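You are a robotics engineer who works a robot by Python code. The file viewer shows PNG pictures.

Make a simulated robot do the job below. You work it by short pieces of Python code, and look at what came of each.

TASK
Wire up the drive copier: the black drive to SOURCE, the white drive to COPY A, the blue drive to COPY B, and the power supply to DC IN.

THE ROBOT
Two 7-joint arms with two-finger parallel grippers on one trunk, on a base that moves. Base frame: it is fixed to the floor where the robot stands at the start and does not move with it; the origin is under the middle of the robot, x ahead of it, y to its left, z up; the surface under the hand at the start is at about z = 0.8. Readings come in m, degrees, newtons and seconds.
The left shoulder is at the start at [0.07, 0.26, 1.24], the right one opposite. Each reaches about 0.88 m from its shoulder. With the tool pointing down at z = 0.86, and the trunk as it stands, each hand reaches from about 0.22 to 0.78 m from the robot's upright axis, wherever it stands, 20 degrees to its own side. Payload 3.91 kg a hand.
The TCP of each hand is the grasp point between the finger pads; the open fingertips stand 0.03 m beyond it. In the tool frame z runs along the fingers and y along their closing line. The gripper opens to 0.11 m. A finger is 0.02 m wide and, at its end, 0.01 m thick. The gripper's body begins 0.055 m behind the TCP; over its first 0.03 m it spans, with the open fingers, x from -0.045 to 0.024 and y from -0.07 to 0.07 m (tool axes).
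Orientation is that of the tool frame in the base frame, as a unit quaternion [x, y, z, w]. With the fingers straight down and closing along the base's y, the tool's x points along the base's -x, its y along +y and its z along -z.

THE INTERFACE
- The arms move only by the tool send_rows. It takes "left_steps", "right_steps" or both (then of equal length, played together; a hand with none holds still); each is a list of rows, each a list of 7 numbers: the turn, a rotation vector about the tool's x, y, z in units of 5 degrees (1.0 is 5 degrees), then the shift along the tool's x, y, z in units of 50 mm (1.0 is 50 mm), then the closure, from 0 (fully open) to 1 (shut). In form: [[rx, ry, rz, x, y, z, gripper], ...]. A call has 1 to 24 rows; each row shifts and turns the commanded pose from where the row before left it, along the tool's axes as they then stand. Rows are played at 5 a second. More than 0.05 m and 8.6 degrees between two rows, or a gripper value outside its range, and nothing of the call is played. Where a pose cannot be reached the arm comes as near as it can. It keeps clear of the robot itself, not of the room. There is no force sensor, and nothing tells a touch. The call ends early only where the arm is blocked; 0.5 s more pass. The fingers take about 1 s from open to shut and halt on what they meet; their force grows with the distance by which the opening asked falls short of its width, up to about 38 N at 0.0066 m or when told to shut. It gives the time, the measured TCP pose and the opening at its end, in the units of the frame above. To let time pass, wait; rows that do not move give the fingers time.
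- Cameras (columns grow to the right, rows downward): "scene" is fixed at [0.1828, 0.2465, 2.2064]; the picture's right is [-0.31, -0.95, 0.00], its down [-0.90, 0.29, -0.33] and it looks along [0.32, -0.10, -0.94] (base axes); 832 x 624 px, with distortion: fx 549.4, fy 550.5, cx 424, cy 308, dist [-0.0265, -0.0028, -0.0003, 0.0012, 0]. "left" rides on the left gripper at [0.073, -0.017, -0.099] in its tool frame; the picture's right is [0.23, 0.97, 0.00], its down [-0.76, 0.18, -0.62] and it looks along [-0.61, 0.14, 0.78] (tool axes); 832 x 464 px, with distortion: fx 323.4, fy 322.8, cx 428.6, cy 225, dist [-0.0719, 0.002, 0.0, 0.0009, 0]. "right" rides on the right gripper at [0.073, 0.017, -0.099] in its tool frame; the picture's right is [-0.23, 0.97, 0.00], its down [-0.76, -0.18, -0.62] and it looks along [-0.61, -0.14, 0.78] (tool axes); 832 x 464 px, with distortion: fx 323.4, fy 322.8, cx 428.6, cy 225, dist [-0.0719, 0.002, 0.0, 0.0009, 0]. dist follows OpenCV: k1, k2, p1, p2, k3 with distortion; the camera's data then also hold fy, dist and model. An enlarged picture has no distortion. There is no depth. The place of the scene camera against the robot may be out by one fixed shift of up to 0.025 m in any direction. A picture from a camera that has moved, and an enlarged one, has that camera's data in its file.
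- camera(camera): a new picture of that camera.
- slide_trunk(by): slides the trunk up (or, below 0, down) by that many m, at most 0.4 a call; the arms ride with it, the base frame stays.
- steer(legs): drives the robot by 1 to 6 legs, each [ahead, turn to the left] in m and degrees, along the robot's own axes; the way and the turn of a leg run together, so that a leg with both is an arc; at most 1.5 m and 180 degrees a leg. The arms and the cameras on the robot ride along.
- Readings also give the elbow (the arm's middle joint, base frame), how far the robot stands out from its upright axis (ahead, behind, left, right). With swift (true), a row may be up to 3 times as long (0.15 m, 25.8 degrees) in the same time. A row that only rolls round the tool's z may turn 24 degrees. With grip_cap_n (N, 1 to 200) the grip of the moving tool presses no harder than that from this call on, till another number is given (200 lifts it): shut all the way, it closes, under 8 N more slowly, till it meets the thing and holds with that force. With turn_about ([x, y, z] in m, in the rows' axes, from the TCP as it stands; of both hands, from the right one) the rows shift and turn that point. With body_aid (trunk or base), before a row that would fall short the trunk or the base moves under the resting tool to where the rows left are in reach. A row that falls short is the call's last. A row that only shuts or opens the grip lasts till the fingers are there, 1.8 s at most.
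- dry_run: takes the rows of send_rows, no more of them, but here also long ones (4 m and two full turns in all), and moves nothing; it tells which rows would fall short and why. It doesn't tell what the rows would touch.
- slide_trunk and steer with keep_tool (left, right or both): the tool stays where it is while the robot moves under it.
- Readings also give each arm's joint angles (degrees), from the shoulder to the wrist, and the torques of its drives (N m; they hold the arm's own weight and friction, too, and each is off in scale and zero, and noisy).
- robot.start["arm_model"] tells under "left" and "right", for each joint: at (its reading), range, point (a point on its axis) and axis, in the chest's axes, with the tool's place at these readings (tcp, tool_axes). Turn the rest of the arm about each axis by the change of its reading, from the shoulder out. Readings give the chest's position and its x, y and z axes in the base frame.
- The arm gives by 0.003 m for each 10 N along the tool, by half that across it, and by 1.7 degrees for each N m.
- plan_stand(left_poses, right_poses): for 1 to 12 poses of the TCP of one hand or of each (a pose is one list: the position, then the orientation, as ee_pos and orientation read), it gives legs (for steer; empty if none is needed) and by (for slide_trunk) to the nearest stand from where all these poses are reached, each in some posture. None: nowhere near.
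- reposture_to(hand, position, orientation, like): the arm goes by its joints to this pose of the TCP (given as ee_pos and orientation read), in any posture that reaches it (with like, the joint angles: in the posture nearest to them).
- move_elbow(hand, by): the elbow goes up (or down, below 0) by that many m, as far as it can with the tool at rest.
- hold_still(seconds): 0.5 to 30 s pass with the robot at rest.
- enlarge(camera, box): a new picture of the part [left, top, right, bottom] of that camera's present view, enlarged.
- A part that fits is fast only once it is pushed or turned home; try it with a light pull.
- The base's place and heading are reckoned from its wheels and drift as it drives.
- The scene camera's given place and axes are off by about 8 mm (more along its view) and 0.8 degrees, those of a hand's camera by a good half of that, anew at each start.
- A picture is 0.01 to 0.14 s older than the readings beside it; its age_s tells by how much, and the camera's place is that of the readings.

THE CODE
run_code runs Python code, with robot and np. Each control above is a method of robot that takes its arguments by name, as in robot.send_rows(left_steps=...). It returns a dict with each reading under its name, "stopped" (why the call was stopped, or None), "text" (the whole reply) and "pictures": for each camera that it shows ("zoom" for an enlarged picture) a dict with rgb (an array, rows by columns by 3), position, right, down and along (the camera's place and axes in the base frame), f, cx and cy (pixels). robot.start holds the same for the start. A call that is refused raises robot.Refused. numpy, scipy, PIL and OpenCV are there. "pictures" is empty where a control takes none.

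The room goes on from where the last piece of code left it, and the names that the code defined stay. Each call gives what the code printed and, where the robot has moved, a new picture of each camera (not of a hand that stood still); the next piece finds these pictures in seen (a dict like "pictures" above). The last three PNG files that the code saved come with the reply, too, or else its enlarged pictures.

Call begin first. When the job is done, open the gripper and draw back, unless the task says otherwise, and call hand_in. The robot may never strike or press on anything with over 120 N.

Request:
begin()

```text
The code runs in /workdir/runs/start0.
time_s: 0.0
left_ee_pos: [0.4575, -0.0234, 1.1869]
left_orientation: [0.0, 1.0, 0.001, -0.001]
left_width: 0.11
left_joint angles: [137.1, -4.8, -115.3, 94.8, -55.4, 44.3, -167.2]
left_joint torques: [14.89, 8.4, 3.55, -4.78, 0.0, 0.05, -0.17]
left_elbow: [0.3344, 0.2009, 1.5039]
right_ee_pos: [0.4038, -0.4864, 1.1062]
right_orientation: [-0.001, 1.0, 0.001, 0.0]
right_width: 0.1099
right_joint angles: [-20.4, 128.4, 11.7, 117.3, -61.0, 25.5, 135.0]
right_joint torques: [11.78, 11.01, 6.43, -3.19, 0.05, -0.13, 0.06]
right_elbow: [0.1793, -0.5523, 1.4507]
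trunk travel left (down, up): [-0.75, 0.19]
robot x, y, heading: [-0.0016, -0.0026, -0.0]
stands out: [0.506, 0.284, 0.323, 0.636]
chest position: [0.0001, 0.0005, 1.2398]
chest axes: [[1.0, 0.0, -0.0001], [0.0, 1.0, 0.0002], [0.0001, -0.0002, 1.0]]
at 0 s; pictures: scene, right, left
```

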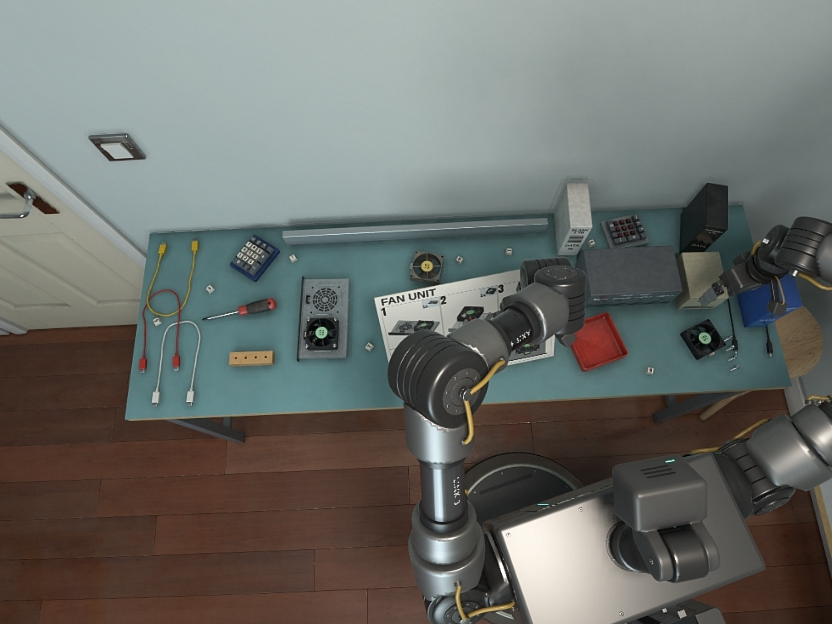

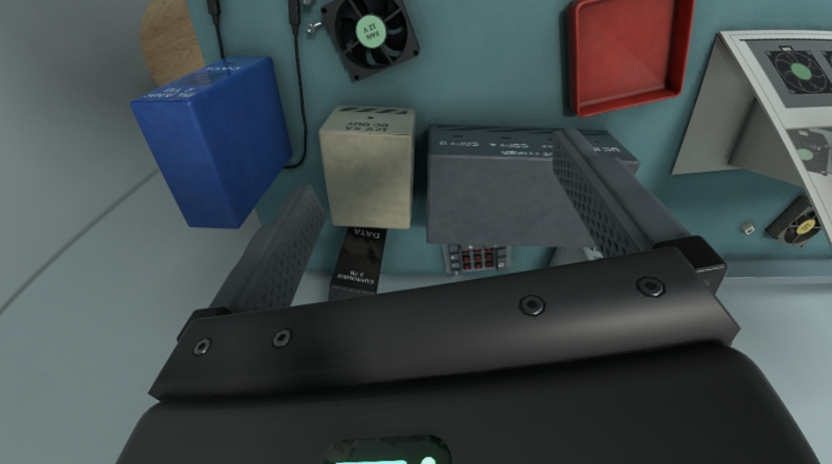

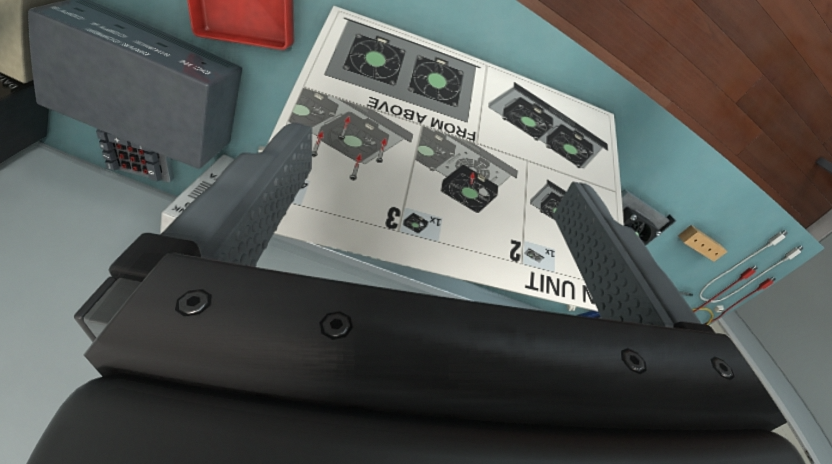

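```python
print(robot.start.keys())
print(robot.start['arm_model'])
for k,p in robot.start['pictures'].items():
    print(k,{a:b for a,b in p.items() if a!='rgb'})
r=robot.enlarge(camera='scene',box=[540,160,832,400])
r=robot.enlarge(camera='scene',box=[660,240,820,400])
r=robot.enlarge(camera='scene',box=[120,220,300,430])
```

```text
dict_keys(['stopped', 'text', 'time_s', 'left_ee_pos', 'left_orientation', 'left_width', 'left_joint angles', 'left_joint torques', 'left_elbow', 'right_ee_pos', 'right_orientation', 'right_width', 'right_joint angles', 'right_joint torques', 'right_elbow', 'trunk travel left (down, up)', 'robot x, y, heading', 'stands out', 'chest position', 'chest axes', 'pictures', 'arm_model'])
{'left': {'at': [137.05, -4.78, -115.31, 94.85, -55.43, 44.25, -167.16], 'range': [[-66.0, 170.0], [-23.0, 147.0], [-147.0, 147.0], [2.0, 144.0], [-84.0, 84.0], [-115.0, 115.0], [-172.0, 172.0]], 'point': [[0.0698, 0.1881, 0.0], [0.0698, 0.2604, 0.0], [0.1469, 0.251, 0.0828], [0.3348, 0.201, 0.2654], [0.4036, -0.0106, 0.1926], [0.4564, -0.0226, 0.1371], [0.4564, -0.0226, 0.0821]], 'axis': [[0.0, -1.0, 0.0002], [-0.7321, 0.0002, 0.6812], [-0.6788, 0.0832, -0.7296], [0.6861, 0.4259, -0.5898], [-0.6985, 0.159, -0.6977], [0.2219, 0.9751, 0.0001], [0.0001, -0.0002, 1.0]], 'slides': [False, False, False, False, False, False, False], 'tcp': [0.4564, -0.0226, -0.0529], 'tool_axes': [[-1.0, -0.0004, 0.0001], [-0.0004, 1.0, 0.0002], [-0.0001, 0.0002, -1.0]]}, 'right': {'at': [-20.36, 128.44, 11.75, 117.27, -61.04, 25.5, 135.03], 'range': [[-66.0, 170.0], [-23.0, 147.0], [-147.0, 147.0], [2.0, 144.0], [-84.0, 84.0], [-115.0, 115.0], [-172.0, 172.0]], 'point': [[0.0698, -0.1875, 0.0001], [0.0698, -0.2599, 0.0001], [0.0944, -0.3487, 0.0663], [0.1818, -0.5522, 0.2149], [0.3794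, -0.4626, 0.1268], [0.403, -0.4863, 0.0568], [0.403, -0.4863, 0.0018]], 'axis': [[0.0, -1.0, 0.0002], [-0.9376, 0.0001, 0.3478], [0.2163, -0.7831, 0.5831], [0.0758, 0.6089, 0.7896], [0.6383, -0.638, 0.4308], [0.707, 0.7072, 0.0], [0.0002, -0.0002, -1.0]], 'slides': [False, False, False, False, False, False, False], 'tcp': [0.4031, -0.4863, -0.1332], 'tool_axes': [[-1.0, 0.0003, -0.0002], [0.0003, 1.0, -0.0002], [0.0002, -0.0002, -1.0]]}}
scene {'position': array([0.1828, 0.2465, 2.2064]), 'right': array([-0.3105, -0.9506,  0.    ]), 'down': array([-0.8962,  0.2927, -0.3335]), 'along': array([ 0.317 , -0.1035, -0.9428]), 'f': 549.4, 'cx': 424.0, 'cy': 308.0, 'fy': 550.5, 'dist': array([-0.0265, -0.0028, -0.0003,  0.0012,  0.    ]), 'model': 'radial', 'age_s': 0.058}
right {'position': array([ 0.3309, -0.4696,  1.2052]), 'right': array([ 2.277e-01,  9.738e-01, -4.000e-04]), 'down': array([ 0.7619, -0.1779,  0.6228]), 'along': array([ 0.6064, -0.1421, -0.7824]), 'f': 323.4, 'cx': 428.6, 'cy': 225.0, 'fy': 322.8, 'dist': array([-0.0719,  0.002 ,  0.    ,  0.0009,  0.    ]), 'model': 'radial', 'age_s': 0.036}
left {'position': array([ 0.3832, -0.0404,  1.2864]), 'right': array([-2.284e-01,  9.736e-01,  4.000e-04]), 'down': array([0.7609, 0.1782, 0.624 ]), 'along': array([ 0.6074,  0.1428, -0.7814]), 'f': 323.4, 'cx': 428.6, 'cy': 225.0, 'fy': 322.8, 'dist': array([-0.0719,  0.002 ,  0.    ,  0.0009,  0.    ]), 'model': 'radial', 'age_s': 0.037}
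at 0 s; pictures: 002_zoom.png, 003_zoom.png, 004_zoom.png
```

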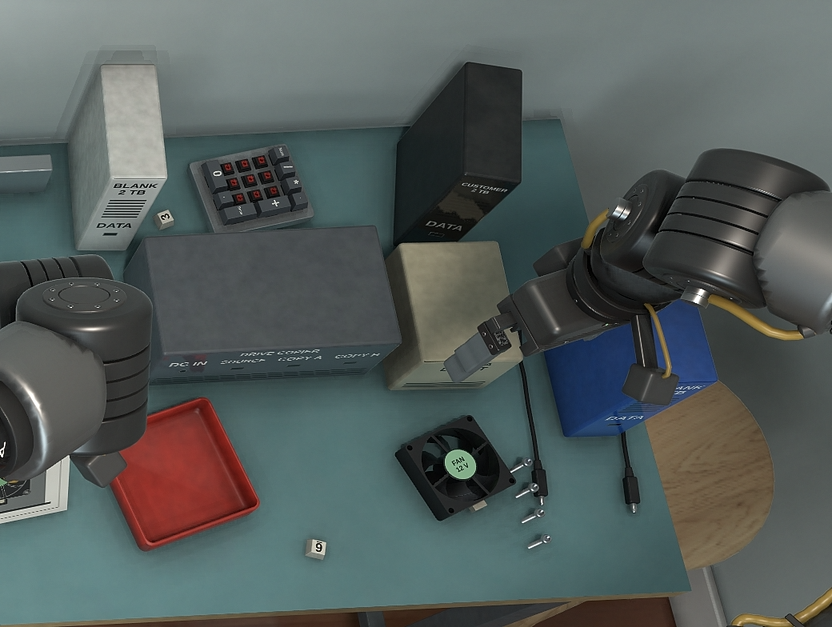

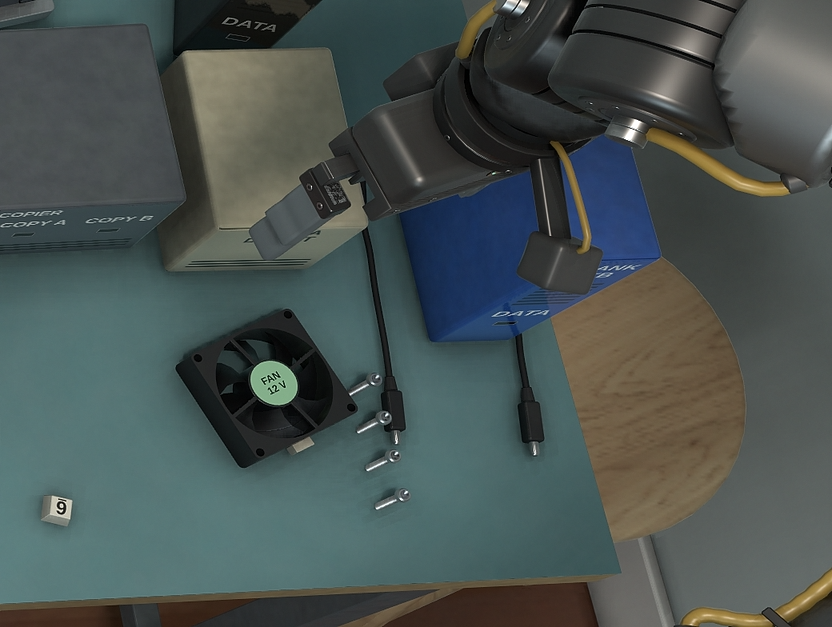

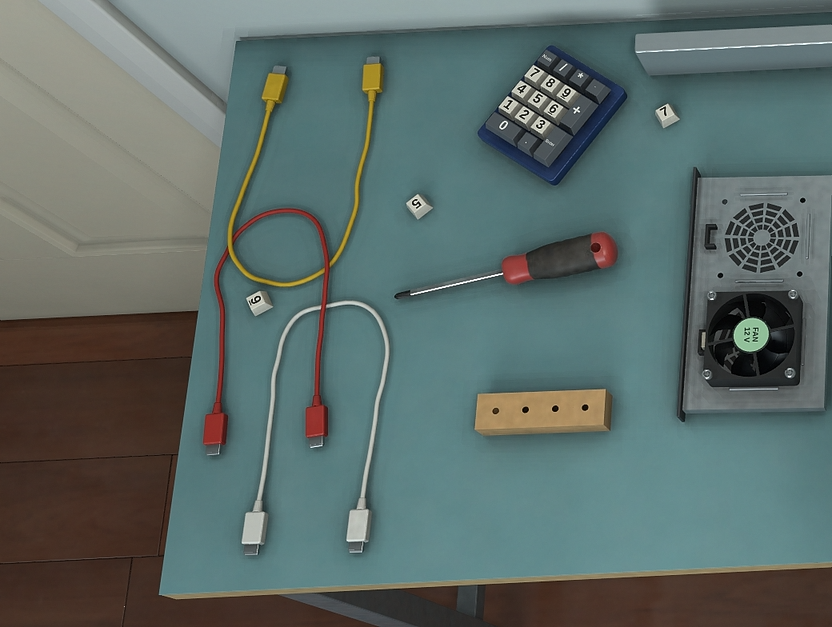

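```python
lib = r'''
import numpy as np, cv2
from scipy.spatial.transform import Rotation as Rot
from PIL import Image
def KD(p):
    K=np.array([[p['f'],0,p['cx']],[0,p.get('fy',p['f']),p['cy']],[0,0,1.0]])
    d=np.array(p.get('dist',np.zeros(5)),float) if p.get('dist',None) is not None else np.zeros(5)
    return K,d
def camR(p):
    M=np.stack([p['right'],p['down'],p['along']],1).astype(float)
    u,s,vt=np.linalg.svd(M); return u@vt
def ray(p,uv):
    K,d=KD(p)
    n=cv2.undistortPointsIter(np.array([[uv]],float),K,d,None,None,(3,50,1e-9))[0,0]
    v=camR(p)@np.array([n[0],n[1],1.0]); return np.array(p['position'],float),v/np.linalg.norm(v)
def onz(p,uv,z):
    o,v=ray(p,uv); return o+v*(z-o[2])/v[2]
def onplane(p,uv,p0,n):
    o,v=ray(p,uv); return o+v*np.dot(np.array(p0)-o,n)/np.dot(v,n)
def proj(p,X):
    K,d=KD(p); X=np.atleast_2d(np.array(X,float))
    Y=(X-p['position'])@camR(p)
    uv,_=cv2.projectPoints(Y,np.zeros(3),np.zeros(3),K,d); uv=uv[:,0]
    return uv[0] if len(uv)==1 else uv
def tri(obs):
    A=np.zeros((3,3));b=np.zeros(3);rs=[]
    for p,uv in obs:
        o,v=ray(p,uv);M=np.eye(3)-np.outer(v,v);A+=M;b+=M@o;rs.append((o,M))
    X=np.linalg.solve(A,b)
    return X,[float(np.linalg.norm(M@(X-o))) for o,M in rs]
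'''
open('lib.py','w').write(lib); exec(lib)
np.set_printoptions(precision=4,suppress=True,linewidth=160)
S0=robot.start['pictures']['scene'];R0=robot.start['pictures']['right'];L0=robot.start['pictures']['left']
for n,uv in dict(FL=(125,419),FR=(790,386),BL=(150,233),BR=(743,203)).items(): print(n,onz(S0,uv,0.8))
zc=r['pictures']['zoom']; print({a:b for a,b in zc.items() if a!='rgb'})
def plen(p,pts,z=0.803):
    P=np.array([onz(p,u,z) for u in pts]); return np.linalg.norm(np.diff(P,axis=0),axis=1).sum(),P[0],P[-1]
print('yellow',plen(zc,[(280,66),(270,105),(256,160),(236,205),(230,240),(240,268),(262,282),(290,284),(320,274),(343,250),(356,210),(361,170),(369,140),(372,95),(374,57)]))
print('red',plen(zc,[(213,455),(218,410),(222,330),(217,275),(228,245),(250,220),(285,210),(312,216),(326,245),(326,290),(319,350),(317,405),(316,447)]))
print('white',plen(zc,[(251,554),(259,505),(268,430),(275,365),(288,322),(310,308),(345,302),(374,311),(387,345),(380,400),(370,460),(363,500),(356,553)]))
```

```text
FL [0.6074 0.9139 0.8   ]
FR [ 0.1534 -0.7497  0.8   ]
BL [1.1179 0.7714 0.8   ]
BR [ 0.6752 -0.9001  0.8   ]
{'position': array([0.1828, 0.2465, 2.2064]), 'right': array([-0.3105, -0.9506,  0.    ]), 'down': array([-0.8962,  0.2927, -0.3335]), 'along': array([ 0.317 , -0.1035, -0.9428]), 'f': 1625.5, 'cx': 1055.0, 'cy': 262.4, 'age_s': 0.058}
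yellow (np.float64(0.5162357257839455), array([1.0743, 0.7353, 0.803 ]), array([1.0559, 0.6481, 0.803 ]))
red (np.float64(0.5116063382900032), array([0.7138, 0.8517, 0.803 ]), array([0.6928, 0.7644, 0.803 ]))
white (np.float64(0.5149059535703571), array([0.6165, 0.8332, 0.803 ]), array([0.5892, 0.7471, 0.803 ]))
at 0 s; pictures: none, as the robot has not moved
```

```python
import time
a=robot.enlarge(camera='right',box=[120,0,440,240])
b=robot.enlarge(camera='right',box=[400,80,680,280])
c=robot.enlarge(camera='left',box=[0,0,300,220])
```

```text
at 0 s; pictures: 005_zoom.png, 006_zoom.png, 007_zoom.png
```

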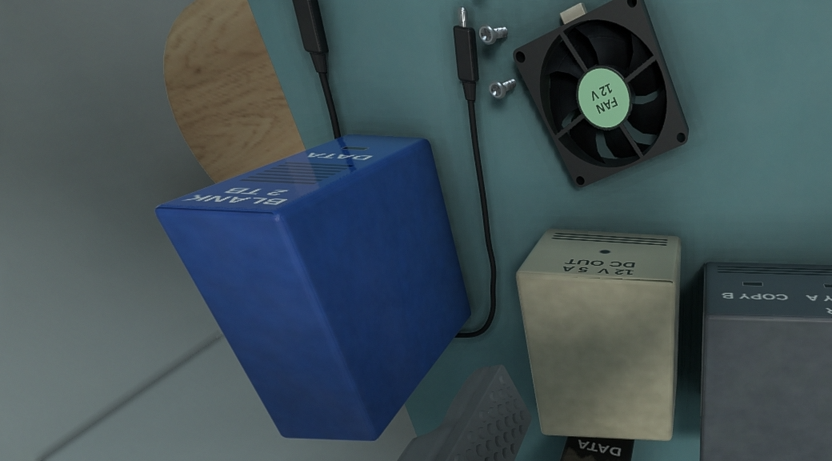

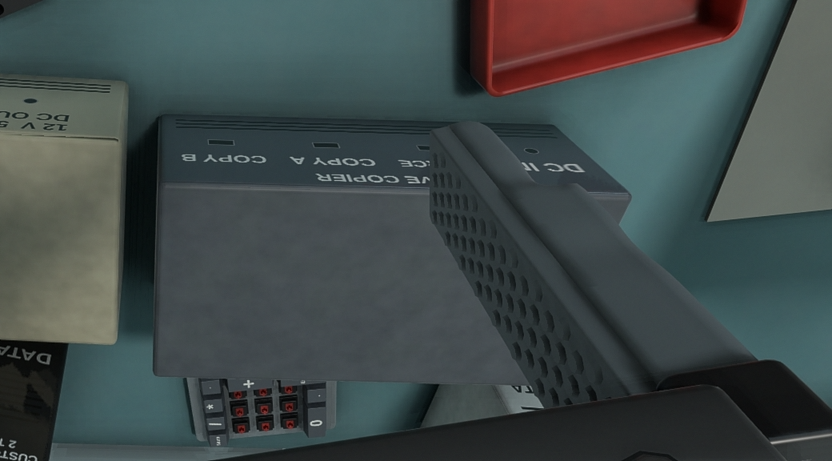

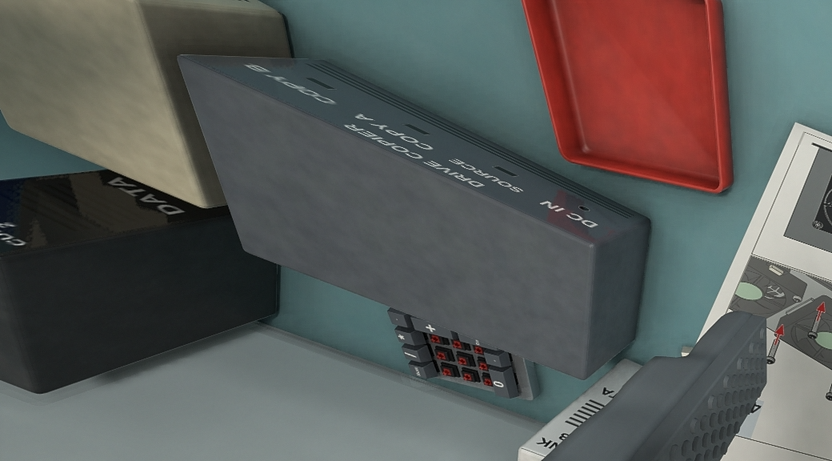

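```python
za,zb,zl=a['pictures']['zoom'],b['pictures']['zoom'],c['pictures']['zoom']
z1=robot.enlarge(camera='scene',box=[540,160,832,400])['pictures']['zoom']
z2=robot.enlarge(camera='scene',box=[660,240,820,400])['pictures']['zoom']
th=np.radians(-15.3); RT=Rot.from_euler('z',th).as_matrix()
def T(X): return np.array(X)@RT
def B(X): return RT@np.array(X,float)
pts={
'psu top back L':[(z2,(186,50)),(za,(672,440))],
'psu top back R':[(z2,(330,48)),(za,(541,435))],
'psu top front L':[(z2,(219,229)),(za,(675,281))],
'psu bot front L':[(z2,(166,270)),(za,(680,236))],
'psu bot front R':[(z2,(308,268)),(za,(549,229))],
'blue bot front L':[(z2,(432,341)),(za,(428,139))],
'blue top front R':[(z2,(661,258)),(za,(157,208))],
'blue port':[(z2,(505,323)),(za,(353,148))],
'cop top front R':[(z1,(400,344)),(zb,(160,186)),(zl,(179,56))],
'cop top back R':[(z1,(376,226)),(zb,(154,375)),(zl,(244,250))],
'cop top back L':[(z1,(146,238)),(zl,(584,378))],
'cop top front L':[(zb,(631,196)),(zl,(592,246))],
'copyB':[(z1,(349,364)),(zb,(221,143)),(zl,(321,84))],
'copyA':[(z1,(293,367)),(zb,(326,146)),(zl,(418,129))],
'source':[(z1,(237,369)),(zl,(506,171))],
'dcin':[(z1,(183,372)),(zb,(531,151)),(zl,(584,208))],
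'black top back L':[(z1,(467,63)),(zl,(39,392))],
'black bot back L':[(z1,(398,141)),(zl,(279,314))],
}
for k,o in pts.items():
    X,e=tri(o); print(k,T(X),np.round(e,4))
for k,uv in {'white bot FL':(76,250),'white bot FR':(126,249),'white bot BL':(69,147),'black bot BL':(398,141),'cop bot BL':(124,270),'psu bot BL':(386,270)}.items(): print(k,T(onz(z1,uv,0.8)))
for k,uv in {'white port':(110,235),'black port':(436,235)}.items(): print(k,T(onz(z1,uv,0.84)))
```

```text
psu top back L [ 0.6585 -0.3825  0.9574] [0.0113 0.0113]
psu top back R [ 0.6493 -0.4618  0.9697] [0.015 0.015]
psu top front L [ 0.5378 -0.3744  0.9805] [0.0003 0.0003]
psu bot front L [ 0.5403 -0.3746  0.9061] [0.0033 0.0033]
psu bot front R [ 0.5152 -0.4265  0.9763] [0.0039 0.0039]
blue bot front L [ 0.4649 -0.4581  1.015 ] [0.0168 0.0168]
blue top front R [ 0.6108 -0.877   0.669 ] [0.0048 0.0048]
blue port [ 0.4573 -0.4593  1.0691] [0.0207 0.0207]
cop top front R [ 0.5892 -0.3688  0.9045] [0.0256 0.0104 0.0173]
cop top back R [ 0.7128 -0.3675  0.9059] [0.027  0.0101 0.0185]
cop top back L [ 0.7233 -0.1477  0.8858] [0.0212 0.0212]
cop top front L [ 0.5956 -0.126   0.8915] [0.0002 0.0002]
copyB [ 0.586  -0.3358  0.8605] [0.0256 0.0088 0.0187]
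copyA [ 0.5849 -0.2798  0.8613] [0.0244 0.0069 0.0196]
source [ 0.6464 -0.3026  0.7076] [0.0137 0.0137]
dcin [ 0.5838 -0.1701  0.862 ] [0.0222 0.0037 0.0204]
black top back L [ 0.8885 -0.4974  0.9406] [0.0181 0.0181]
black bot back L [ 0.907  -0.5139  0.7468] [0.0204 0.0204]
white bot FL [ 0.7478 -0.1201  0.8   ]
white bot FR [ 0.7463 -0.1748  0.8   ]
white bot BL [ 0.8743 -0.1287  0.8   ]
black bot BL [ 0.8639 -0.4985  0.8   ]
cop bot BL [ 0.7216 -0.1691  0.8   ]
psu bot BL [ 0.7077 -0.453   0.8   ]
white port [ 0.7454 -0.147   0.84  ]
black port [ 0.7285 -0.4934  0.84  ]
at 0 s; pictures: 008_zoom.png, 009_zoom.png
```

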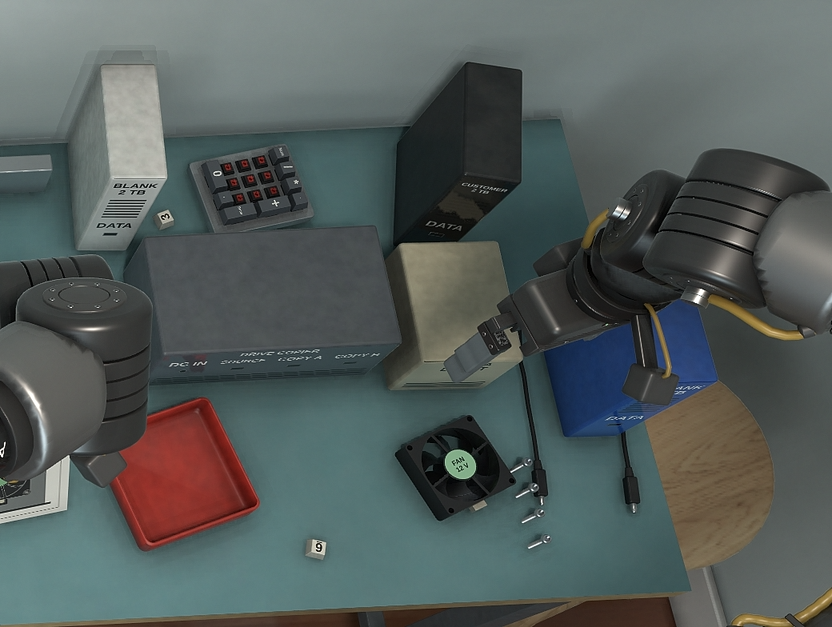

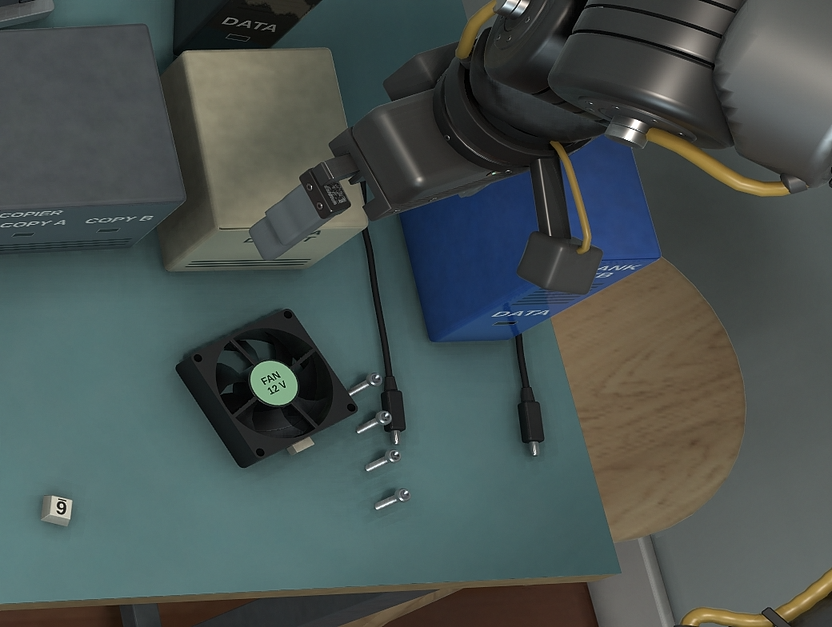

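```python
lib2 = r'''
ST={}
GR={'left':0.0,'right':0.0}
def upd(r):
    for k,v in r.items():
        if k not in('pictures','text'): ST[k]=v
    return r
def pose(h):
    return np.array(ST[h+'_ee_pos'],float),Rot.from_quat(ST[h+'_orientation']).as_matrix()
def mkrows(p0,R0,p1,R1,g,step=0.04,ang=7.5,n=None):
    rv=Rot.from_matrix(R0.T@R1).as_rotvec()
    if n is None: n=int(max(1,np.ceil(np.linalg.norm(p1-p0)/step),np.ceil(np.degrees(np.linalg.norm(rv))/ang)))
    rows=[];Rc=R0.copy();dR=Rot.from_rotvec(rv/n).as_matrix()
    for i in range(n):
        d=Rc.T@((p1-p0)/n)
        rows.append([float(x) for x in list(np.degrees(rv/n)/5)+list(d/0.05)+[g]]);Rc=Rc@dR
    return rows
def send(h,rows,**kw):
    r=None
    for i in range(0,len(rows),24):
        r=upd(robot.send_rows(**{h+'_steps':rows[i:i+24]},**kw))
        if r['stopped']:
            print('STOPPED',r['stopped']);break
    return r
def move(h,p1,R1=None,g=None,step=0.04,ang=7.5,verbose=True,**kw):
    p0,R0=pose(h)
    if R1 is None:R1=R0
    if g is not None: GR[h]=g
    p1=np.array(p1,float)
    r=send(h,mkrows(p0,R0,p1,R1,GR[h],step,ang),**kw)
    p,R=pose(h)
    if verbose: print(h,'at T',T(p),'err mm',np.round(T(p-p1)*1000,1),'deg',np.round(np.degrees(Rot.from_matrix(R@R1.T).as_rotvec()),2),'w',ST[h+'_width'])
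    return r
def dry(h,p1,R1):
    p0,R0=pose(h)
    r=robot.dry_run(**{h+'_steps':mkrows(p0,R0,np.array(p1,float),R1,GR[h],0.1,20)[:24]})
    return r['text']
RDOWN=np.array([[-1,0,0],[0,1,0],[0,0,-1.0]])
def ori(yaw=0,pitch=0,roll=0,spin=0):
    # yaw in table frame; pitch>0: fingers point forward-down; roll about heading; spin about tool z
    return RT@Rot.from_euler('z',yaw,degrees=True).as_matrix()@Rot.from_euler('x',roll,degrees=True).as_matrix()@Rot.from_euler('y',-pitch,degrees=True).as_matrix()@RDOWN@Rot.from_euler('z',spin,degrees=True).as_matrix()
def cam(c):
    r=robot.camera(camera=c); return r['pictures'][c]
def zoom(c,box):
    return robot.enlarge(camera=c,box=[int(x) for x in box])['pictures']['zoom']
def save(p,name,rot=False):
    a=p['rgb'] if isinstance(p,dict) else p
    if rot:a=a[::-1,::-1]
    Image.fromarray(np.ascontiguousarray(a).astype(np.uint8)).save(name)
def status():
    for h in('left','right'):
        print(h,T(ST[h+'_ee_pos']),ST[h+'_width'],ST[h+'_joint angles'],'elbow',T(ST[h+'_elbow']))
    print(ST['robot x, y, heading'],ST['chest position'],ST['trunk travel left (down, up)'],ST['stands out'])
'''
open('lib2.py','w').write(lib2); exec(lib2)
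upd(robot.start); status()
print(dry('right',B([0.45,-0.45,1.12]),ori(0,0)))
print(dry('left',B([0.35,0.0,1.12]),ori(0,0)))
r=robot.camera(camera='right'); print(r.keys())
```

```text
left [0.4475 0.0982 1.1869] 0.11 [137.1, -4.8, -115.3, 94.8, -55.4, 44.3, -167.2] elbow [0.2695 0.282  1.5039]
right [ 0.5178 -0.3626  1.1062] 0.1099 [-20.4, 128.4, 11.7, 117.3, -61.0, 25.5, 135.0] elbow [ 0.3187 -0.4854  1.4507]
[-0.0016, -0.0026, -0.0] [0.0001, 0.0005, 1.2398] [-0.75, 0.19] [0.506, 0.284, 0.323, 0.636]
every row is in reach
every row is in reach
dict_keys(['stopped', 'text', 'taken', 'pictures'])
at 0 s; pictures: scene
```

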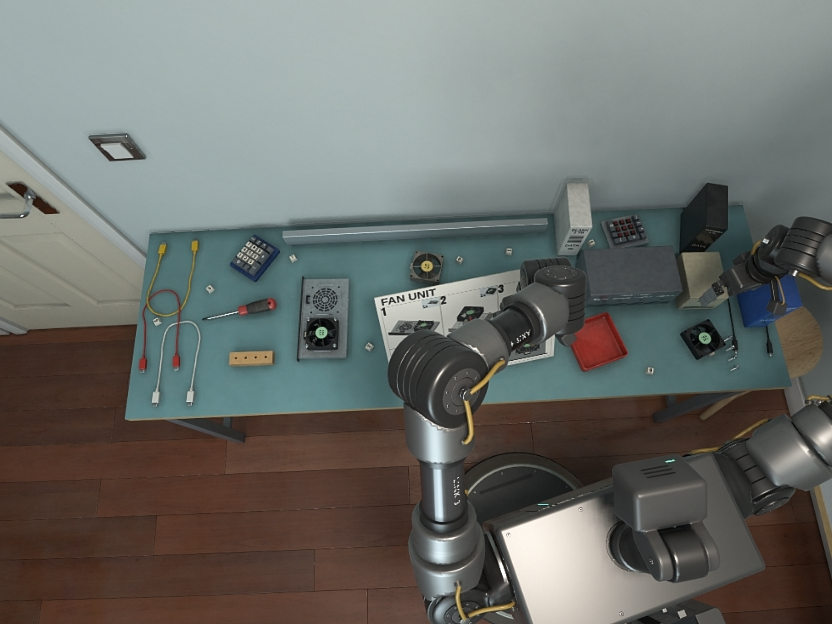

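```python
move('right',B([0.45,-0.47,1.11]),ori(0,5))
V={}
V['r1']=cam('right'); save(V['r1'],'r1.png',True)
status()
```

```text
right at T [ 0.4482 -0.4712  1.1125] err mm [-1.8 -1.2  2.5] deg [-0.24  0.06 -0.13] w 0.1099
left [0.4479 0.098  1.1866] 0.11 [137.0, -4.8, -115.3, 94.8, -55.4, 44.2, -167.2] elbow [0.2683 0.2827 1.503 ]
right [ 0.4482 -0.4712  1.1125] 0.1099 [15.5, 119.8, -18.4, 122.3, -69.4, 19.8, 133.9] elbow [ 0.206  -0.5586  1.4202]
[-0.0016, -0.0026, -0.0] [0.0003, 0.0006, 1.2401] [-0.75, 0.19] [0.507, 0.284, 0.323, 0.672]
at 2 s; pictures: scene, right, r1.png
```

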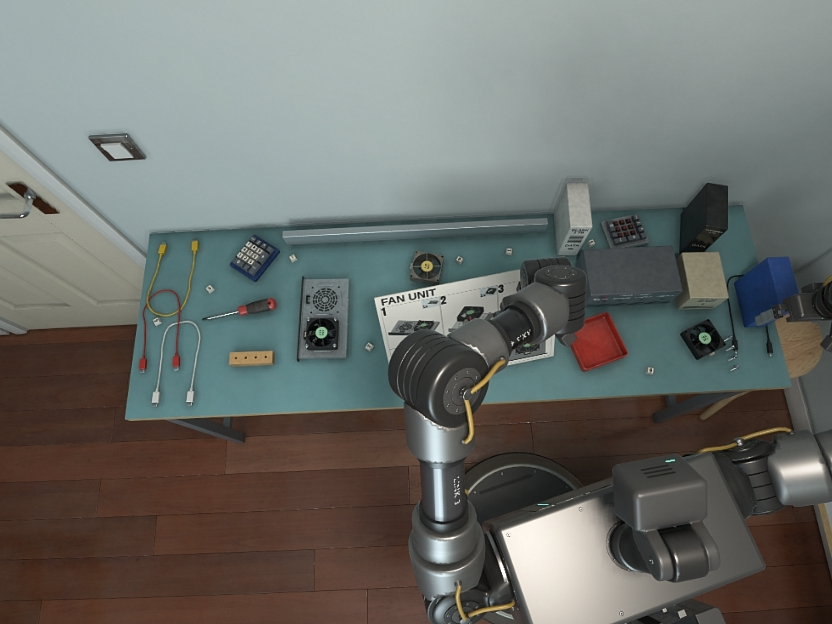

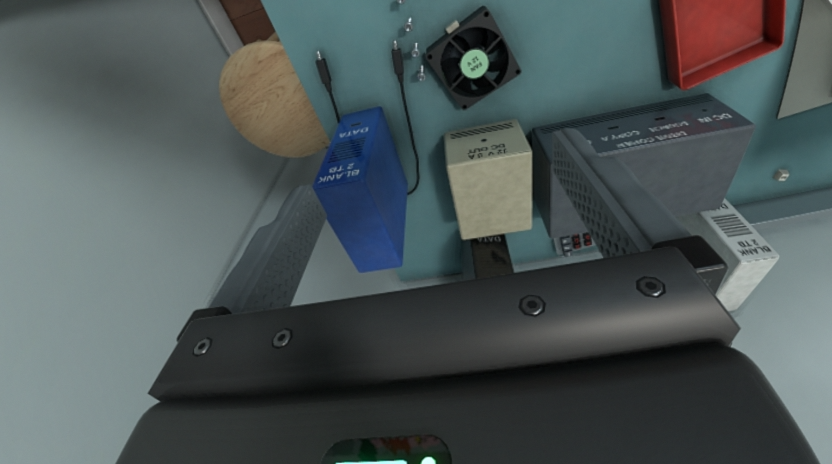

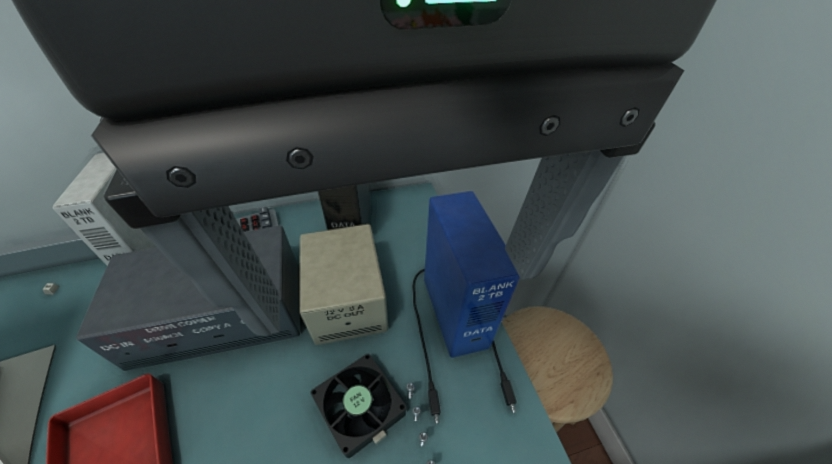

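```python
S1=seen['scene']
print('wall',T(onz(S1,(788,400),0)),T(onz(S1,(826,545),0)))
V['r1z']=zoom('right',[280,0,620,270]); save(V['r1z'],'r1z.png',True)
move('right',B([0.66,-0.42,1.12]),ori(0,-10))
V['r2']=cam('right'); save(V['r2'],'r2.png',True)
status()
```

```text
wall [ 0.4229 -1.21    0.    ] [-0.1258 -1.2145  0.    ]
right at T [ 0.6609 -0.4188  1.1193] err mm [ 0.9  1.2 -0.7] deg [0.31 0.02 0.28] w 0.1099
left [0.448  0.099  1.1863] 0.11 [137.0, -4.8, -115.3, 94.9, -55.4, 44.2, -167.1] elbow [0.2694 0.2822 1.5034]
right [ 0.6609 -0.4188  1.1193] 0.1099 [-50.2, 146.3, 5.9, 62.6, -61.9, 59.8, 118.2] elbow [ 0.4445 -0.3612  1.4209]
[-0.0016, -0.0026, -0.0] [0.0004, -0.0004, 1.24] [-0.75, 0.19] [0.611, 0.284, 0.323, 0.653]
at 4 s; pictures: scene, right, r1z.png, r2.png
```

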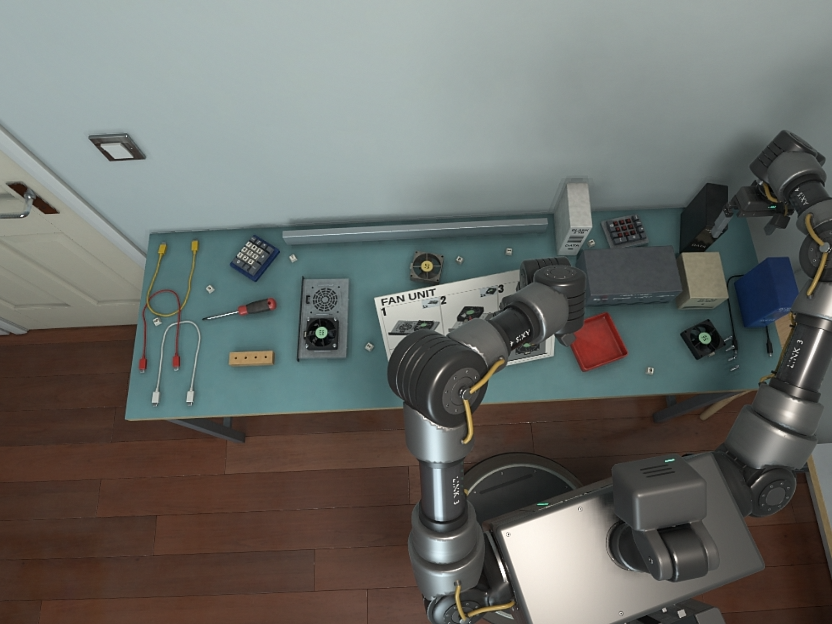

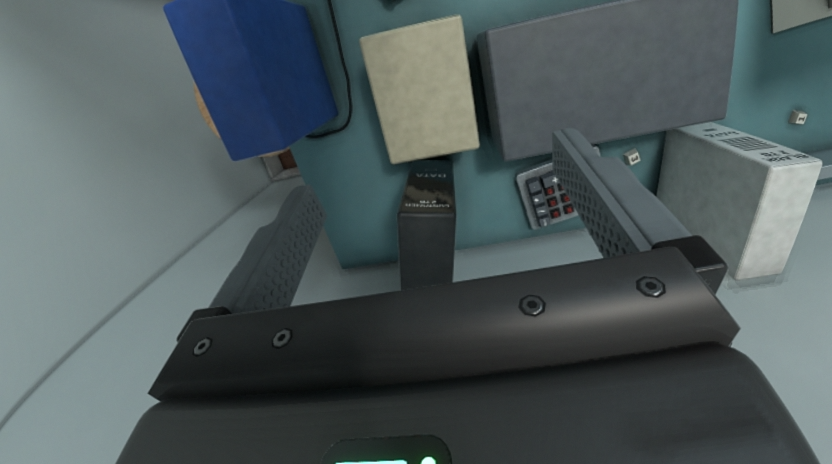

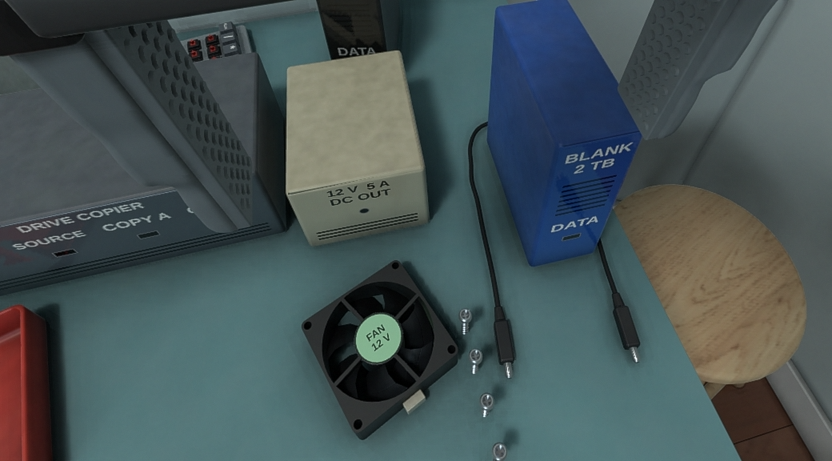

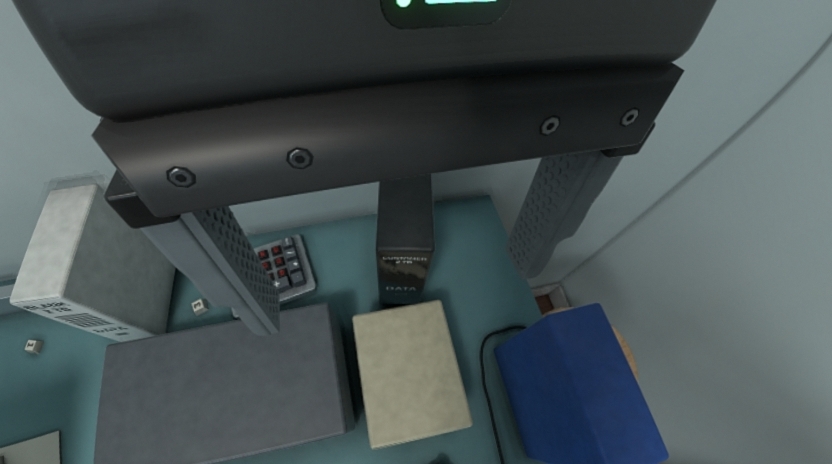

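```python
r1,r2=V['r1'],V['r2']
V['r2z']=zoom('right',[300,100,560,260]); save(V['r2z'],'r2z.png',True)
pts={
'blue top back R':[(R0,(187,226)),(r1,(361,272)),(r2,(232,161))],
'blue top back L':[(R0,(240,228)),(r1,(402,268)),(r2,(284,149))],
'blue top front R':[(R0,(130,103)),(r1,(313,187)),(r2,(163,7))],
'blue top front L':[(R0,(190,102)),(r1,(359,177))],
'blue bot front L':[(R0,(271,57)),(r1,(381,107))],
'blue bot back L':[(R0,(292,155)),(r1,(408,192)),(r2,(337,116))],
'psu top back L':[(R0,(410,228)),(r1,(532,229)),(r2,(479,148))],
'psu top back R':[(R0,(333,225)),(r1,(461,239)),(r2,(391,163))],
'psu top front L':[(R0,(413,137)),(r1,(531,151)),(r2,(460,16))],
'psu top front R':[(R0,(320,133)),(r1,(446,167)),(r2,(361,39))],
'psu bot front L':[(R0,(414,109)),(r1,(517,120))],
'psu port':[(R0,(371,118)),(r1,(484,140))],
'blue port':[(R0,(234,62)),(r1,(356,125))],
'cop top back R':[(R0,(427,242)),(r2,(505,160)),(zl,(244,250))],
'cop top back L':[(r1,(724,208)),(r2,(727,119)),(zl,(584,378))],
'cop top front L':[(r1,(753,125)),(zb,(631,196)),(zl,(592,246))],
'dcin':[(r1,(701,111)),(zb,(531,151)),(zl,(584,208))],
'copyB':[(zb,(221,143)),(zl,(321,84))],
'copyA':[(zb,(326,146)),(zl,(418,129))],
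'source':[(r1,(660,118)),(zl,(506,171))],
'white top front L':[(r1,(779,255)),(r2,(822,162))],
'white top front R':[(r1,(747,262)),(r2,(771,166))],
'lead plug L':[(R0,(294,10)),(r1,(397,62))],
'fan':[(R0,(371,31)),(r1,(474,63))],
}
for k,o in pts.items():
    X,e=tri(o); print(k,T(X),np.round(e,4))
```

```text
blue top back R [ 0.6472 -0.6004  0.9623] [0.0015 0.0022 0.0012]
blue top back L [ 0.6491 -0.5479  0.9622] [0.0018 0.001  0.0012]
blue top front R [ 0.5213 -0.5998  0.9595] [0.0018 0.0034 0.0018]
blue top front L [ 0.5249 -0.5543  0.9509] [0.001 0.001]
blue bot front L [ 0.5214 -0.546   0.802 ] [0. 0.]
blue bot back L [ 0.6474 -0.5445  0.8141] [0.0058 0.0047 0.0012]
psu top back L [ 0.7079 -0.38    0.8808] [0.0007 0.001  0.001 ]
psu top back R [ 0.7048 -0.4796  0.8808] [0.0008 0.0005 0.0003]
psu top front L [ 0.5809 -0.3779  0.8814] [0.0016 0.0009 0.0009]
psu top front R [ 0.5788 -0.4754  0.8822] [0.0015 0.0016 0.0013]
psu bot front L [ 0.5765 -0.3786  0.8093] [0.0003 0.0003]
psu port [ 0.5775 -0.4266  0.8412] [0.0006 0.0006]
blue port [ 0.52   -0.5728  0.8389] [0.0014 0.0014]
cop top back R [ 0.723  -0.3571  0.892 ] [0.0019 0.0009 0.0013]
cop top back L [ 0.7206 -0.1213  0.894 ] [0.0027 0.0031 0.0018]
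cop top front L [ 0.5954 -0.1261  0.8904] [0.0014 0.0011 0.0005]
dcin [ 0.5941 -0.1572  0.8426] [0.0012 0.0015 0.0008]
copyB [ 0.5949 -0.3258  0.8454] [0.0007 0.0007]
copyA [ 0.5943 -0.2689  0.8447] [0.001 0.001]
source [ 0.5924 -0.2114  0.8447] [0.0003 0.0003]
white top front L [ 0.7584 -0.068   0.9584] [0.0005 0.0005]
white top front R [ 0.7509 -0.1236  0.9626] [0.003 0.003]
lead plug L [ 0.4734 -0.5101  0.8014] [0.0002 0.0002]
fan [ 0.4903 -0.4243  0.8199] [0.0007 0.0007]
at 4 s; pictures: r2z.png
```

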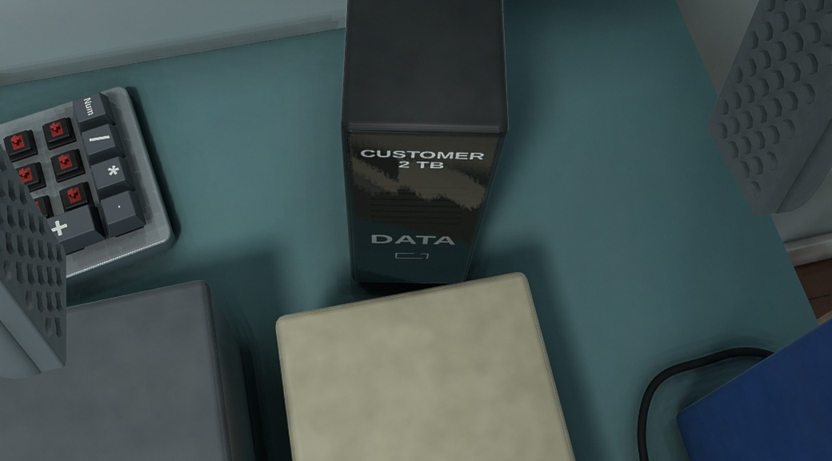

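```python
lib3 = r'''
AM=robot.start['arm_model']
from scipy.optimize import least_squares
def fk_chest(h,q,full=False):
    m=AM[h];R=np.eye(3);t=np.zeros(3);pts=[]
    for i in range(7):
        a=np.array(m['axis'][i]);a=a/np.linalg.norm(a);p=np.array(m['point'][i])
        pts.append(R@p+t)
        Ri=Rot.from_rotvec(a*np.radians(q[i]-m['at'][i])).as_matrix()
        t=t+R@(p-Ri@p);R=R@Ri
    P=R@np.array(m['tcp'])+t;Rt=R@np.array(m['tool_axes']).T
    return (P,Rt,np.array(pts)) if full else (P,Rt)
def chest():
    return np.array(ST['chest position']),np.array(ST['chest axes']).T
def ik(h,p,R,q0=None,ch=None,w=0.02):
    c,Rc=ch if ch is not None else chest()
    pc=Rc.T@(np.array(p)-c);Rg=Rc.T@R
    rg=np.array(AM[h]['range']);mid=rg.mean(1);half=(rg[:,1]-rg[:,0])/2
    if q0 is None:q0=np.array(ST[h+'_joint angles'])
    def f(q):
        P,Rt=fk_chest(h,q)
        return np.r_[(P-pc)*100,Rot.from_matrix(Rt@Rg.T).as_rotvec()*30,w*((q-mid)/half)**3]
    s=least_squares(f,np.clip(q0,rg[:,0]+1,rg[:,1]-1),bounds=(rg[:,0],rg[:,1]),max_nfev=200)
    P,Rt,pts=fk_chest(h,s.x,True)
    return s.x,np.linalg.norm(s.fun[:6]),min((s.x-rg[:,0]).min(),(rg[:,1]-s.x).min()),pts@Rc.T+c
'''
open('lib3.py','w').write(lib3); exec(lib3)
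for h in('left','right'):
    P,R_=fk_chest(h,ST[h+'_joint angles']);c_,Rc=chest();print(Rc@P+c_-pose(h)[0],Rot.from_matrix(Rc@R_@pose(h)[1].T).as_rotvec()*57.3)
move('right',B([0.45,-0.42,1.15]),ori(0,10))
print(dry('left',B([0.55,0.0,1.17]),ori(0,0)))
move('left',B([0.55,0.0,1.17]),ori(0,0))
V['l1']=cam('left'); save(V['l1'],'l1.png',True)
status()
```

```text
[-0.0018 -0.0004 -0.0003] [-0.1045 -0.1266  0.0174]
[-0.0007 -0.0009  0.    ] [-0.0468 -0.0649 -0.031 ]
right at T [ 0.451  -0.4192  1.1499] err mm [ 1.   0.8 -0.1] deg [-0.31 -0.26 -0.07] w 0.1099
left hand would fall short: row 1, 2 (row 1: the arm would meet the robot's body; short by 0.009 m and 1.0 degrees; no clear posture reaches the last pose from here; it does with the base 0.1 m ahead and 0.0 to the left and the trunk moved by 0.15; it does with the tool turned by [-14.0, 4.0, 0.0] degrees about the base axes; with body_aid the robot looks for a place from which the rows are in reach)
left at T [0.4897 0.0564 1.1794] err mm [-60.3  56.4   9.4] deg [-0.02 -0.11  8.65] w 0.11
left [0.4897 0.0564 1.1794] 0.11 [137.3, -15.5, -124.1, 81.0, -46.8, 51.6, -173.7] elbow [0.2783 0.2167 1.4902]
right [ 0.4486 -0.419   1.151 ] 0.1099 [15.2, 121.5, -6.7, 130.2, -70.3, 20.9, 145.7] elbow [ 0.2005 -0.5526  1.4375]
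[-0.0016, -0.0026, -0.0] [-0.0002, 0.0005, 1.2394] [-0.75, 0.19] [0.536, 0.284, 0.331, 0.667]
at 7 s; pictures: scene, right, left, l1.png
```

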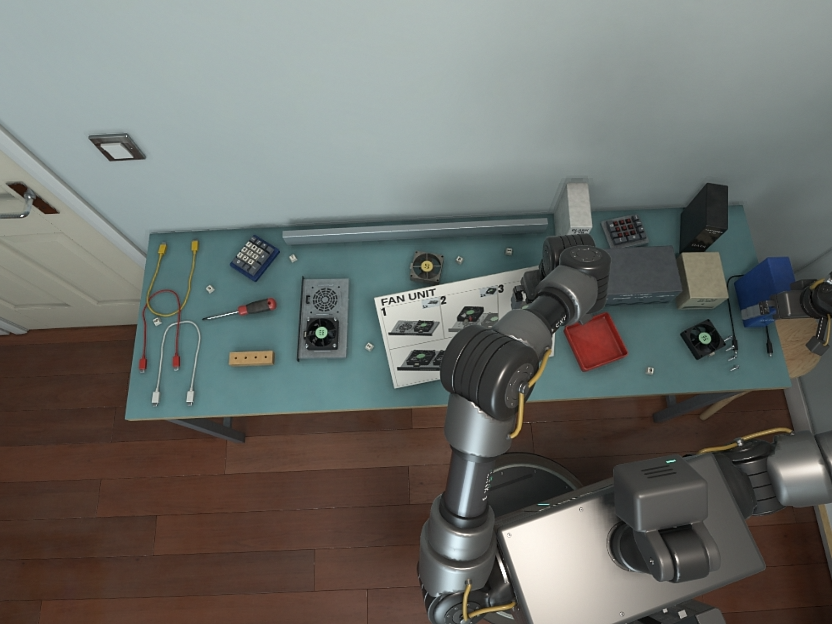

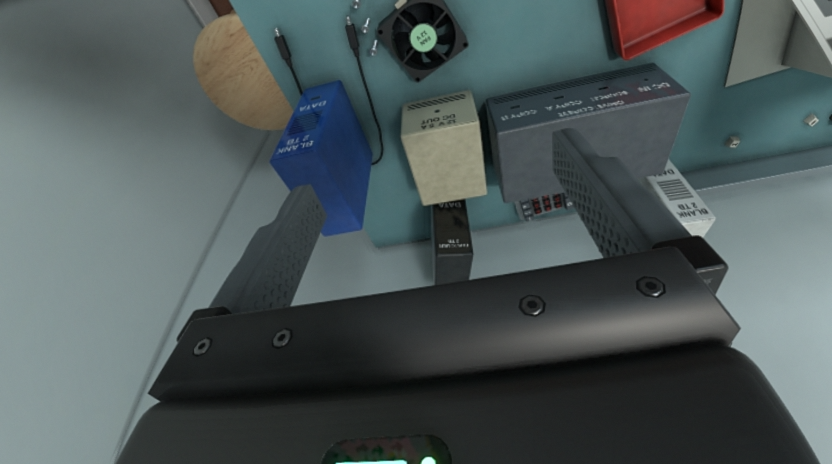

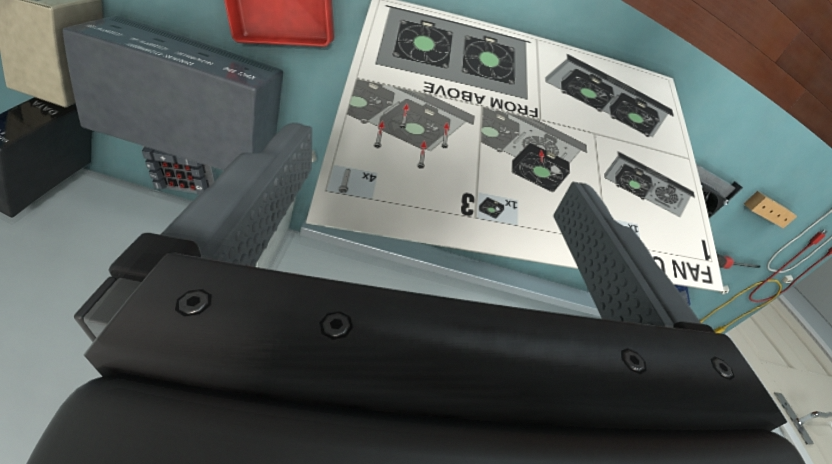

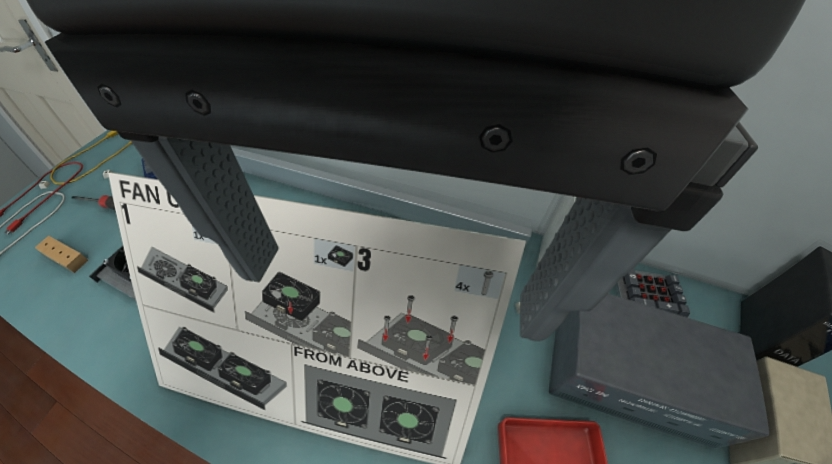

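```python
l1=V['l1']
for k,o in {'card TR':[(L0,(255,232)),(l1,(306,224))],'card BR':[(L0,(334,6)),(l1,(378,-2))],'card BL':[(L0,(614,113)),(l1,(673,77))],'card fan':[(L0,(375,59)),(l1,(423,42))],'card TL':[(l1,(725,290)),(S0,(375,297))]}.items():
    X,e=tri(o); print(k,T(X),np.round(e,4))
rng=np.random.default_rng(0)
def iks(h,p,R,ch=None,n=25):
    rg=np.array(AM[h]['range']);out=[]
    for i in range(n):
        q,e,m,pts=ik(h,p,R,rng.uniform(rg[:,0],rg[:,1]),ch,w=0.1)
        if e<0.1 and not any(np.abs(q-o[0]).max()<8 for o in out): out.append((q,e,m,pts))
    return sorted(out,key=lambda o:-o[2])
ch=(B([0,0,1.24]),RT)
for h,s in(('left',1),('right',-1)):
    for p,o in(([0.58,0.12*s,0.865],ori(0,30)),([0.72,0.15*s,0.865],ori(0,30)),([0.45,0.2*s,0.83],ori(0,0))):
        print(h,p)
        for q,e,m,pts in iks(h,B(p),o,ch): print('   ',np.round(q),round(m),'elbow',T(pts[3]))
```

```text
card TR [ 0.6779 -0.0093  1.0045] [0.0081 0.0081]
card BR [ 0.4576 -0.0211  0.8429] [0.0028 0.0028]
card BL [0.3894 0.3844 0.8137] [0.0001 0.0001]
card fan [0.48   0.0442 0.8722] [0.0005 0.0005]
card TL [0.5297 0.3718 1.095 ] [0.0042 0.0042]
left [0.58, 0.12, 0.865]
    [ 25.   6. -37. 101.  24. -94.  13.] 21 elbow [0.2535 0.2793 0.9082]
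    [ 78.  19. -99.  96. -70. -42. 163.] 9 elbow [0.4288 0.3523 1.1572]
left [0.72, 0.15, 0.865]
    [ 49.   8. -30.  62. -49. -69.  73.] 31 elbow [0.3733 0.2952 1.0145]
left [0.45, 0.2, 0.83]
    [  84.   28. -113.  108.  -67.  -13.  169.] 3 elbow [0.4155 0.4102 1.1926]
right [0.58, -0.12, 0.865]
    [ 25.   6. -37. 101.  24. -94.  13.] 21 elbow [ 0.2531 -0.2791  0.9082]
    [ 78.  19. -99.  96. -70. -42. 163.] 9 elbow [ 0.4286 -0.3523  1.1572]
right [0.72, -0.15, 0.865]
    [ 49.   8. -30.  62. -49. -69.  73.] 31 elbow [ 0.3732 -0.295   1.0146]
right [0.45, -0.2, 0.83]
    [  84.   28. -113.  108.  -67.  -13.  169.] 3 elbow [ 0.4152 -0.4101  1.1928]
at 7 s; pictures: none, as the robot has not moved
```

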